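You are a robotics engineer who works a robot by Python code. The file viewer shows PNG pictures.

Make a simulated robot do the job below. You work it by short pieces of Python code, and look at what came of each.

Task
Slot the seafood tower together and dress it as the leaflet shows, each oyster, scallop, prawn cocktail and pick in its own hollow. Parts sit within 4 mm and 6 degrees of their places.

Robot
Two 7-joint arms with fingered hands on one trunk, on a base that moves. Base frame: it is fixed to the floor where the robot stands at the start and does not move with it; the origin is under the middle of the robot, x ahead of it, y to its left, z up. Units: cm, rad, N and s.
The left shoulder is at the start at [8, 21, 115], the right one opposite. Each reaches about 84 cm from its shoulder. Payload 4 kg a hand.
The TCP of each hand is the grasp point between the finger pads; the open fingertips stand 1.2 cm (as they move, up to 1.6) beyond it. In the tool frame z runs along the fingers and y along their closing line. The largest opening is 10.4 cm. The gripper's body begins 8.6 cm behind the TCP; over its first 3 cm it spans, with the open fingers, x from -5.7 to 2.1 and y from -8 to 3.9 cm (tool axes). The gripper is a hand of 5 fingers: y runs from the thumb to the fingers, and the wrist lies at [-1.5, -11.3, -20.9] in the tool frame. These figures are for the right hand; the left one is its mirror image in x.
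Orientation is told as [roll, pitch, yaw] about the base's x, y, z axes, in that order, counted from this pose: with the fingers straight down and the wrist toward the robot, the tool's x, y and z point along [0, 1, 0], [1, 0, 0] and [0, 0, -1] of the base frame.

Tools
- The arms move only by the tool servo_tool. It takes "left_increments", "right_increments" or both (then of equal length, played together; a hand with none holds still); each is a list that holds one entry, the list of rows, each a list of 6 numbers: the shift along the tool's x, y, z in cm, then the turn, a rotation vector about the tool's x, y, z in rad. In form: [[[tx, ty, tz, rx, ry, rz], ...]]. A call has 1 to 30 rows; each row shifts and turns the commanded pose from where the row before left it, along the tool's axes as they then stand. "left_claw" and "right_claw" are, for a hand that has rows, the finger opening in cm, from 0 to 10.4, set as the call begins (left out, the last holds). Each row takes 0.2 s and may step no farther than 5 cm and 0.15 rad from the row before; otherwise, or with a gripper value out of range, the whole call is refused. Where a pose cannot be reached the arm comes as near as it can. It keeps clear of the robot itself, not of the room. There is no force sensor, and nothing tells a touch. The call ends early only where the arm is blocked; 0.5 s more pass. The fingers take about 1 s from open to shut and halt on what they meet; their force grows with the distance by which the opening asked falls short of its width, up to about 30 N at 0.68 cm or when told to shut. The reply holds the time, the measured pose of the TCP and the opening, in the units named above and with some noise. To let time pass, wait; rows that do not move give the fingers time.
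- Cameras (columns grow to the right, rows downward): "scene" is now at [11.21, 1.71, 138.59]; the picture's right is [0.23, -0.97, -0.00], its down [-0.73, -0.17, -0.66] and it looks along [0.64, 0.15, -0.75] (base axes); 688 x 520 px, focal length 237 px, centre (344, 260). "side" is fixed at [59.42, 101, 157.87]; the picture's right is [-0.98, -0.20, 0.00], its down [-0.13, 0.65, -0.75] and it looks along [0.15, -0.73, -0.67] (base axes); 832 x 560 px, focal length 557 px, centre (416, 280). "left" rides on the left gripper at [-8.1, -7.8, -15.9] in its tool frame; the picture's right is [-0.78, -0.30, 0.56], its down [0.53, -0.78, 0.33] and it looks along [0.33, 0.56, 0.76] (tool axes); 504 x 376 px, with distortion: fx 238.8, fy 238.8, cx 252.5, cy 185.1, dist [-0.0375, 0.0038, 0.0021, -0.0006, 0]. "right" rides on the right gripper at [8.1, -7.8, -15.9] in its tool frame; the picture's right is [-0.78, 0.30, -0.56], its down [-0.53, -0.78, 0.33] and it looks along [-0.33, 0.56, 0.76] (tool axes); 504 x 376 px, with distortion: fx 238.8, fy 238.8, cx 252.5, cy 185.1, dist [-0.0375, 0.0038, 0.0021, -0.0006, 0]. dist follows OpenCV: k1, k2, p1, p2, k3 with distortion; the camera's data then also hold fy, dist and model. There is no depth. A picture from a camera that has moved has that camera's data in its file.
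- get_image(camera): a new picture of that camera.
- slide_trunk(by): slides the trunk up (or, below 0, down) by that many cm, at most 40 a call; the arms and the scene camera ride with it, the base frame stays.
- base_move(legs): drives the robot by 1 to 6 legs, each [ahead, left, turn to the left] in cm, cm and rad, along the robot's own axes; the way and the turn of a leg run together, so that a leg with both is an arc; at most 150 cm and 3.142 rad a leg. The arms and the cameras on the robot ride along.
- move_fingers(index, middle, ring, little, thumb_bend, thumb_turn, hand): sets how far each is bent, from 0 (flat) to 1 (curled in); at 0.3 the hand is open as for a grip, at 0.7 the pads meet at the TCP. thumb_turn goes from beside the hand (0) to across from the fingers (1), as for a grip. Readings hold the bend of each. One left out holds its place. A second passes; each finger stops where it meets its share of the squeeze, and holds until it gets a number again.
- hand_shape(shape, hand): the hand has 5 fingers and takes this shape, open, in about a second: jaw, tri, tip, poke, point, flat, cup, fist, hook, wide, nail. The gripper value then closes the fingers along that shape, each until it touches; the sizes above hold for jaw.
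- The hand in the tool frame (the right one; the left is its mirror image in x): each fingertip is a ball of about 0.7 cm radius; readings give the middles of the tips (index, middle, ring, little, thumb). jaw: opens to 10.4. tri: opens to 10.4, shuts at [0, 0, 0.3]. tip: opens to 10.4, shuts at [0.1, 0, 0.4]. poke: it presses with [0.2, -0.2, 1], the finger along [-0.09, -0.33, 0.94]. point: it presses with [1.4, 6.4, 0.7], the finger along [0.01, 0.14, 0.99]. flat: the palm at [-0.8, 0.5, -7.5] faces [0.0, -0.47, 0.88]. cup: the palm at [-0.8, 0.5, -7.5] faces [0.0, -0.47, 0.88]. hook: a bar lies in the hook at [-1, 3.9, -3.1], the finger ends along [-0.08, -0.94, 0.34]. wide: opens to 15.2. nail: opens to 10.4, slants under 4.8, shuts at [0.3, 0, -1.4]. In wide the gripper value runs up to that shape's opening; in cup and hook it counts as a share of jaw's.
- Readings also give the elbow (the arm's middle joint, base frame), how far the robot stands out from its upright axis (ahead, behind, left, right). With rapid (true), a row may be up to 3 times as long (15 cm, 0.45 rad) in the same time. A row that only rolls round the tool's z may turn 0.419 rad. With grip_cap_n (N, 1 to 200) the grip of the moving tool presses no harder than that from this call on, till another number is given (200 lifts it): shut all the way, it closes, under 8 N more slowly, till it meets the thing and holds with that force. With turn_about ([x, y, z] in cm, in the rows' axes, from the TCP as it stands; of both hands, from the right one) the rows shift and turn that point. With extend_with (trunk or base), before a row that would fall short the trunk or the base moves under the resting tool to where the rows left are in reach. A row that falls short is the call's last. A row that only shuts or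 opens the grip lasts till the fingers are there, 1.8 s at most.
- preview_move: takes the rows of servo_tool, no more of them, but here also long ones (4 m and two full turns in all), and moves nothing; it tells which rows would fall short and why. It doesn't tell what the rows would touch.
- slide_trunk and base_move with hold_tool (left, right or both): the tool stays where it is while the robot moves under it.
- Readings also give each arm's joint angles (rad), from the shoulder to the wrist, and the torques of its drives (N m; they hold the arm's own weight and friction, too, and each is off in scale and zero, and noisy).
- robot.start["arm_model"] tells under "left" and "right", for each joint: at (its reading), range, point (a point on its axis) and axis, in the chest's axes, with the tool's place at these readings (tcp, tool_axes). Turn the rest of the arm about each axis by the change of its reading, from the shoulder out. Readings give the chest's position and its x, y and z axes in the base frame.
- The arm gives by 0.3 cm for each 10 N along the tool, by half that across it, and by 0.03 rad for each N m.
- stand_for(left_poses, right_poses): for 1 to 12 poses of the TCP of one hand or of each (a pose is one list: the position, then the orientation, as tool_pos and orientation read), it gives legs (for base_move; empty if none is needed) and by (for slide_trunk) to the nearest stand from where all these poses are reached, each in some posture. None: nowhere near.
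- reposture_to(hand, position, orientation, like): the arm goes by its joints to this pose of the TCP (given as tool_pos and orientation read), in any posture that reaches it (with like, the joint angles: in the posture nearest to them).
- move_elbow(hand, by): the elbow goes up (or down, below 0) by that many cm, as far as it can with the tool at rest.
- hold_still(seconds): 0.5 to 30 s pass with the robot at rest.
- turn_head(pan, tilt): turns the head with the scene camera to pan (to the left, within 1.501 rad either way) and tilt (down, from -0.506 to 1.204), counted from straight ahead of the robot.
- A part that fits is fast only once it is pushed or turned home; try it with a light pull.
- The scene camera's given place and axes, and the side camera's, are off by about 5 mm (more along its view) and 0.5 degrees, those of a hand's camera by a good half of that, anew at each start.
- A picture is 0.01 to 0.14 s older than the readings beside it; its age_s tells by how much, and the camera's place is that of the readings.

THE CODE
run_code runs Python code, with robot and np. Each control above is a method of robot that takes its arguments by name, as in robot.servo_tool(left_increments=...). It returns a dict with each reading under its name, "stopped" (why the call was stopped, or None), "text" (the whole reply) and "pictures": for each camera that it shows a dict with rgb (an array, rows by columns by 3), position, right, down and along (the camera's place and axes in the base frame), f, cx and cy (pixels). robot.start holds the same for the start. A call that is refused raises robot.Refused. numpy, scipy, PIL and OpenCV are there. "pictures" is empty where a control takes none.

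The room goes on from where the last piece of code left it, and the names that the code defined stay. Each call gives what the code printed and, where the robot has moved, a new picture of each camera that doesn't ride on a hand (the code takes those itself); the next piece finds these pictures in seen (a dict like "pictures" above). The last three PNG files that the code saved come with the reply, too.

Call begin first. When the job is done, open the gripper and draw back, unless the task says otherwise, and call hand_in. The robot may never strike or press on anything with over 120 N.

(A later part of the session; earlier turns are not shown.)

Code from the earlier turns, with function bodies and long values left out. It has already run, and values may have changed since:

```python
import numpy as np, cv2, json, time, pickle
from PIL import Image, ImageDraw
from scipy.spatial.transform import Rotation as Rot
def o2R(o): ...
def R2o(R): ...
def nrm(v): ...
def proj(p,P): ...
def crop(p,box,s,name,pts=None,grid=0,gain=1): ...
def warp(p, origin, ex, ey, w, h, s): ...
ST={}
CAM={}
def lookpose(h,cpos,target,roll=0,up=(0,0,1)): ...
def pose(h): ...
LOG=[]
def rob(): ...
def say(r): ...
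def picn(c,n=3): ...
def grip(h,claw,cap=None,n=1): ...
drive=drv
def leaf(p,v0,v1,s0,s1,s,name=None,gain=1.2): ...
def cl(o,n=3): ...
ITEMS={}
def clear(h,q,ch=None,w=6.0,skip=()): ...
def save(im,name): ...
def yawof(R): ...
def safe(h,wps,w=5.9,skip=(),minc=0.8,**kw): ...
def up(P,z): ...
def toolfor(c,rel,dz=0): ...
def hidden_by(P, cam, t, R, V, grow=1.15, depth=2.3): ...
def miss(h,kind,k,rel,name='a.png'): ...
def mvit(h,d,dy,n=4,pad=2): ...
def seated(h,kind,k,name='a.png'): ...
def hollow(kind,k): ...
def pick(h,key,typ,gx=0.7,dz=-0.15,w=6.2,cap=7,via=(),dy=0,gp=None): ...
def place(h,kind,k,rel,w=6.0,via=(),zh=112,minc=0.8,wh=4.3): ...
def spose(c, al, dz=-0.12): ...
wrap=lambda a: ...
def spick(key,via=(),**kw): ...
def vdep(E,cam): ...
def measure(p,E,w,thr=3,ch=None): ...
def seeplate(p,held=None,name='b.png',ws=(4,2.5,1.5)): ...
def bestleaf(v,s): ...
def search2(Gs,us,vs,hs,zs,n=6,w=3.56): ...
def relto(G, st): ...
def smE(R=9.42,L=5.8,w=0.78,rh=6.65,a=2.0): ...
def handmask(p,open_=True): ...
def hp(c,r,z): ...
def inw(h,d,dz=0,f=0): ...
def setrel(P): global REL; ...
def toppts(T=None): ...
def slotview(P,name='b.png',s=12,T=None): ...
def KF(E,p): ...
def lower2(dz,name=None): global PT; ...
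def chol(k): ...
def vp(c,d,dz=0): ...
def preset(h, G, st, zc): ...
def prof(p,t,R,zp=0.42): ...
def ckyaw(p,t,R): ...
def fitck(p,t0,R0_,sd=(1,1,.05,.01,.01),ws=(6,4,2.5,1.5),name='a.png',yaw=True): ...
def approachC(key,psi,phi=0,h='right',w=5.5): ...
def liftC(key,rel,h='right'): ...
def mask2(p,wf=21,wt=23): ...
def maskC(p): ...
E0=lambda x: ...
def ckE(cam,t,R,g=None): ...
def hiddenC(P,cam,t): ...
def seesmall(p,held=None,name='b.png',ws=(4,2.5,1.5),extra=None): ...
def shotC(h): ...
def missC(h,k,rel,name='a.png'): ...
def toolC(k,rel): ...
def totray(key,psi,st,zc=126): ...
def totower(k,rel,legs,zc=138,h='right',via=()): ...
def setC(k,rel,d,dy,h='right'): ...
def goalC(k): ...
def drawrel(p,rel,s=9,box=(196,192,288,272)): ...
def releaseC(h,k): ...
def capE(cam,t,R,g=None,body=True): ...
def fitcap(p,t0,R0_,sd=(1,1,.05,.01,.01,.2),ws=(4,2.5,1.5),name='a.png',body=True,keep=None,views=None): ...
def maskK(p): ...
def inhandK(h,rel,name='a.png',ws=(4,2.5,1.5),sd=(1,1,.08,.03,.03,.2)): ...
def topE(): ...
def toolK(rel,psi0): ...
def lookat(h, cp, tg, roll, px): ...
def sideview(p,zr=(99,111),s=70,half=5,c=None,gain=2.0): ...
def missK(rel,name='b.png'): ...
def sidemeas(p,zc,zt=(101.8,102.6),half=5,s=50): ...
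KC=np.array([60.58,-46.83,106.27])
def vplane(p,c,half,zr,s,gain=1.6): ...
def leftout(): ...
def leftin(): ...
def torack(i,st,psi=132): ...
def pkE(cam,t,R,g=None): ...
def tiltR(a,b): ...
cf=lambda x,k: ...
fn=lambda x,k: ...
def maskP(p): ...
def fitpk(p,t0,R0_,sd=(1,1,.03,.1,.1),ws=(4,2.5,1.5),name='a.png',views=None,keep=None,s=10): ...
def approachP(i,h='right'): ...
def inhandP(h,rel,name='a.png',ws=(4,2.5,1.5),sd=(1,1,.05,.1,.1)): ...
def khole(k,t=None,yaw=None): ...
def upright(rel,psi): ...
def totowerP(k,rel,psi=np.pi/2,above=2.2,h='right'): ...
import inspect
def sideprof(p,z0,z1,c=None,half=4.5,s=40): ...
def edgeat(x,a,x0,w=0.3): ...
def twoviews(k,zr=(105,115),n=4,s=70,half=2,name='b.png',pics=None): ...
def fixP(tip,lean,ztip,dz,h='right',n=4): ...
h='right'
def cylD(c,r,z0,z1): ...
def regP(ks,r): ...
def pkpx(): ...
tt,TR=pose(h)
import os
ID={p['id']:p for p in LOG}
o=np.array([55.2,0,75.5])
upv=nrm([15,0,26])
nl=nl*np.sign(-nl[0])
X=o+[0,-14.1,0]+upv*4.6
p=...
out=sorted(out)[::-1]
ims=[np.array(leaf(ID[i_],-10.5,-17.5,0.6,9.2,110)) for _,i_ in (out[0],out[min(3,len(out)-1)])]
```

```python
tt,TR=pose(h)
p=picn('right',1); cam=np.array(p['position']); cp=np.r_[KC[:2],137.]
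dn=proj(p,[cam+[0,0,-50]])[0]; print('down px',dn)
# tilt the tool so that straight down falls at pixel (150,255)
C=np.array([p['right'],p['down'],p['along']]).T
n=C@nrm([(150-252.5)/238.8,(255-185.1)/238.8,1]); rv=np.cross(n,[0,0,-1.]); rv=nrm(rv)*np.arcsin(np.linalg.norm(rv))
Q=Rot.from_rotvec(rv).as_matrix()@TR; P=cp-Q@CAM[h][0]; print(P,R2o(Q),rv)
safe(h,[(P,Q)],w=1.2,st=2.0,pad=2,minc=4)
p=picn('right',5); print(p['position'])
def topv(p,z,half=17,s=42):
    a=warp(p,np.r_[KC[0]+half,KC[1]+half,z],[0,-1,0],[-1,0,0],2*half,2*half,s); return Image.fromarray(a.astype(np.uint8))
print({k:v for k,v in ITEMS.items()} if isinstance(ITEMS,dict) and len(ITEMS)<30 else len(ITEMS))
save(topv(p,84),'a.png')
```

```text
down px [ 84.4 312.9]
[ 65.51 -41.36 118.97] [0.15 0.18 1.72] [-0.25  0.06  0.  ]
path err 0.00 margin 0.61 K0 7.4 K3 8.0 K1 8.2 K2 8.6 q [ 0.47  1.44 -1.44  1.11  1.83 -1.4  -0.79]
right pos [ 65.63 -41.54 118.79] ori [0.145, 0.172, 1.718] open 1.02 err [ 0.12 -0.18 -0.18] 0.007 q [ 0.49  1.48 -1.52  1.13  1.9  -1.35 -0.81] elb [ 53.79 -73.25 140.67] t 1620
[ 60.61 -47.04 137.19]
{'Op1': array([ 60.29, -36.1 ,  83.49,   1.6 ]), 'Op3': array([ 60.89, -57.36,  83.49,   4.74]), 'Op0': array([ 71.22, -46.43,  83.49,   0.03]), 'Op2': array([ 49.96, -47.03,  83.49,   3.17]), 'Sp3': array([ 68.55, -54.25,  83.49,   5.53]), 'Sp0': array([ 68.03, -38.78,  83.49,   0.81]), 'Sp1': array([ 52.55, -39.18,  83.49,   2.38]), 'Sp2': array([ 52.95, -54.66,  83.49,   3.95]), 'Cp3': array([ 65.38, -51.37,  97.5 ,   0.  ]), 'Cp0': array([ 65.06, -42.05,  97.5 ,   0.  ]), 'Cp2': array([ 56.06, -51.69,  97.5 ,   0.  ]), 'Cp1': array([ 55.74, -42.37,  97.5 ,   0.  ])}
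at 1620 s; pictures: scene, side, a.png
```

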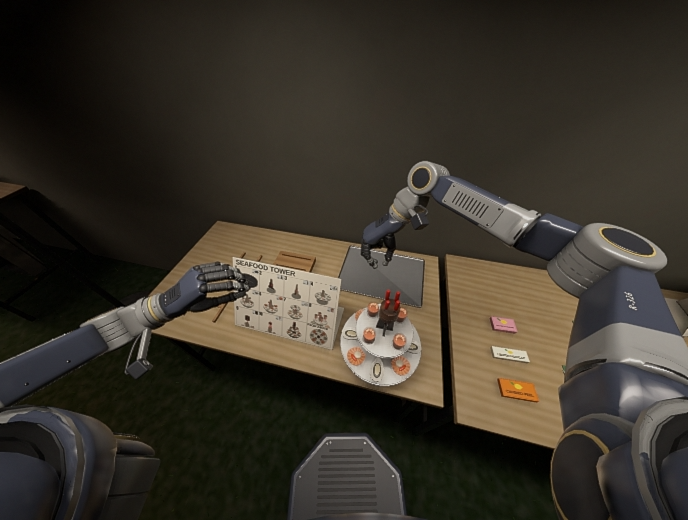

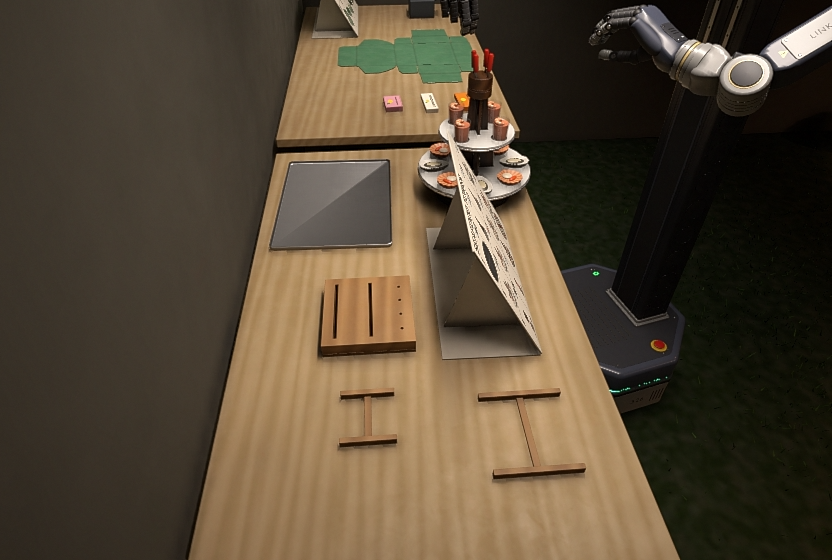

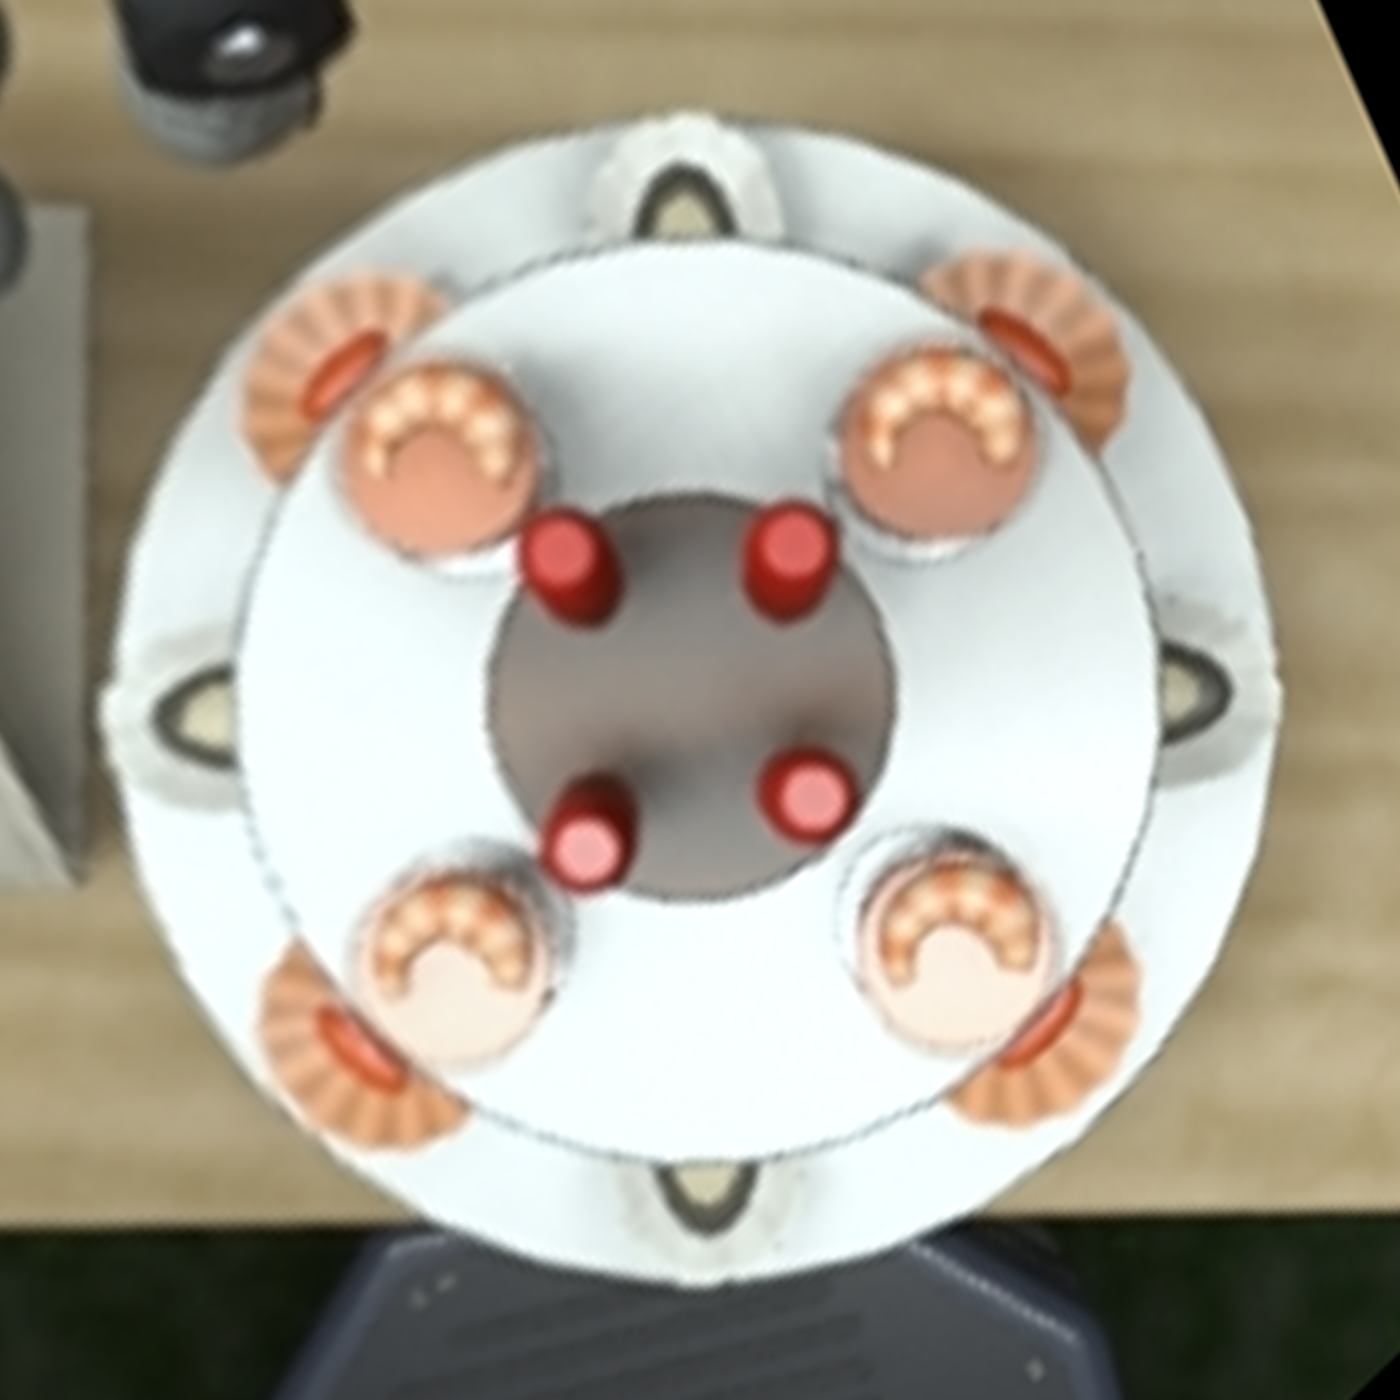

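```python
tt,TR=pose(h); safe(h,[(tt+[-3,-3,5],o2R([0,0,np.radians(95)]))],w=1.2,st=2.0,pad=2,minc=4,quiet=True)
x,y,a,z=rob(); drive(x-28,y,a)
grip('right',10.4,200,2); grip('left',10.4,200,2)
say(robot.hold_still(seconds=3))
print(pose('right')[0],pose('left')[0],ST['right_opening'],ST['left_opening'])
print(cl(clear('right',np.array(ST['right_joint angles']),w=10.4)),'|',cl(clear('left',np.array(ST['left_joint angles']),w=10.4)))
ps=picn('side',3); crop(ps,(400,35,560,215),6,'a.png')
```

```text
path err 0.00 margin 0.69 K0 8.3 K3 9.0 K1 9.4 K2 10.1 q [ 0.78  1.42 -1.36  1.51  1.83 -1.27 -0.73]
robot [-16.17 -46.22   0.26 142.8 ]
right open 9.68 tips [[0.88, 5.85, 0.28], [-0.83, 5.94, 0.45], [-2.53, -0.69, -5.55], [-3.67, -0.83, -6.06], [0.05, -5.89, 0.21]] bend [0.31, 0.3, 0.95, 0.96, 0.34, 0.98]
left open 10.35 tips [[-0.55, 5.75, 0.3], [1.12, 5.89, 0.47], [2.67, 5.96, 0.01], [4.23, 5.48, -1.73], [0.03, -5.99, 0.21]] bend [0.3, 0.3, 0.3, 0.32, 0.3, 0.97]
[ 34.19 -44.78 123.74] [ 17.39 -13.88 123.9 ] 9.68 10.35
K1 25.5 K2 26.3 K0 28.1 | K1 50.8 table 51.9 Cp1 52.1
at 1634 s; pictures: scene, side, a.png
```

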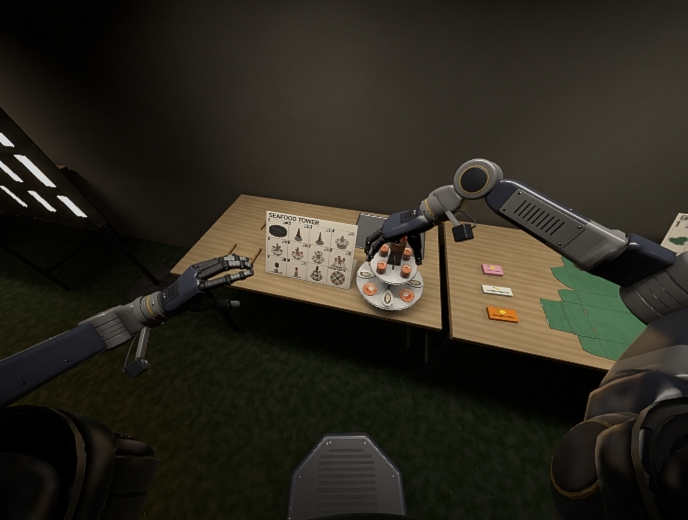

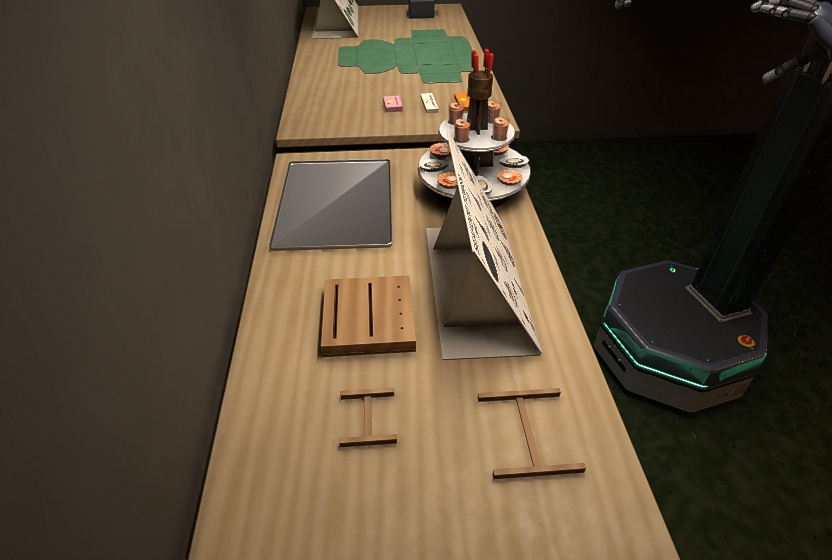

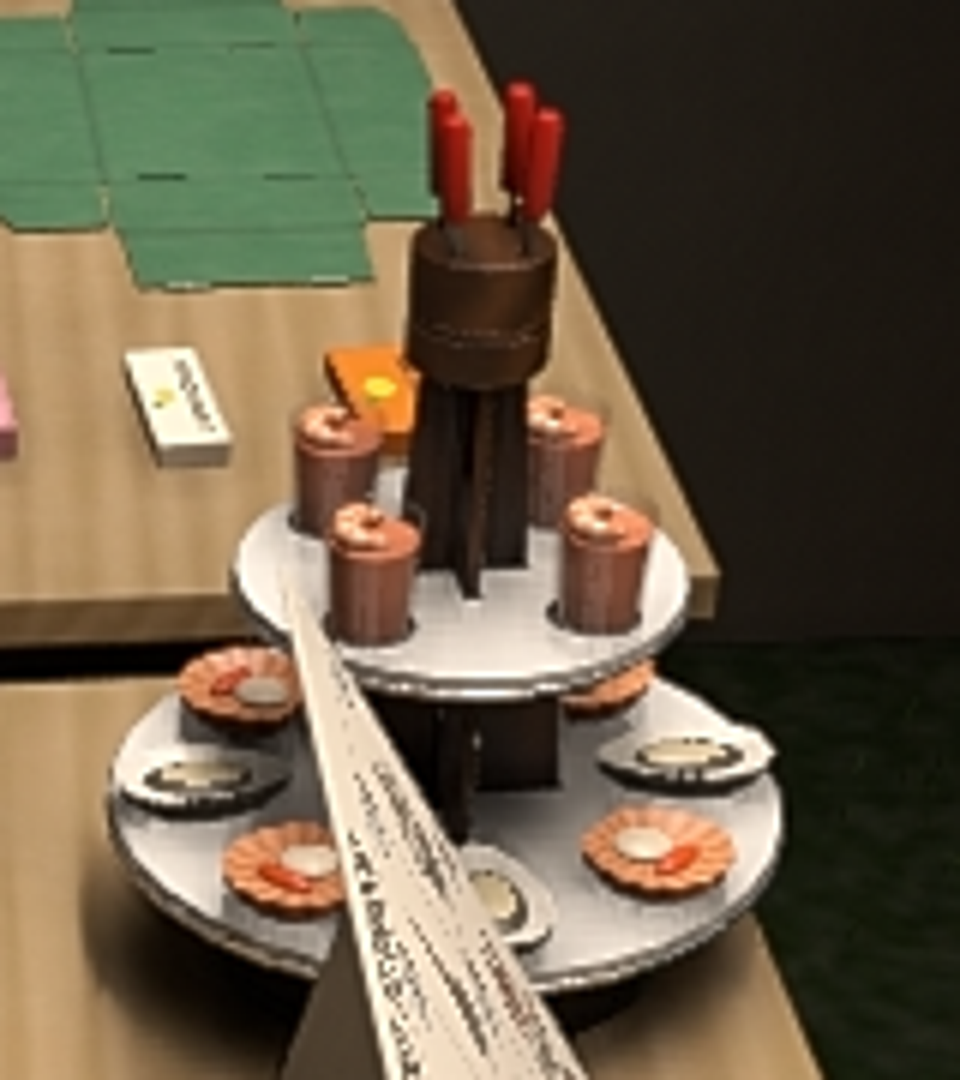

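Request:
hand_in()

```text
Handed in.
```

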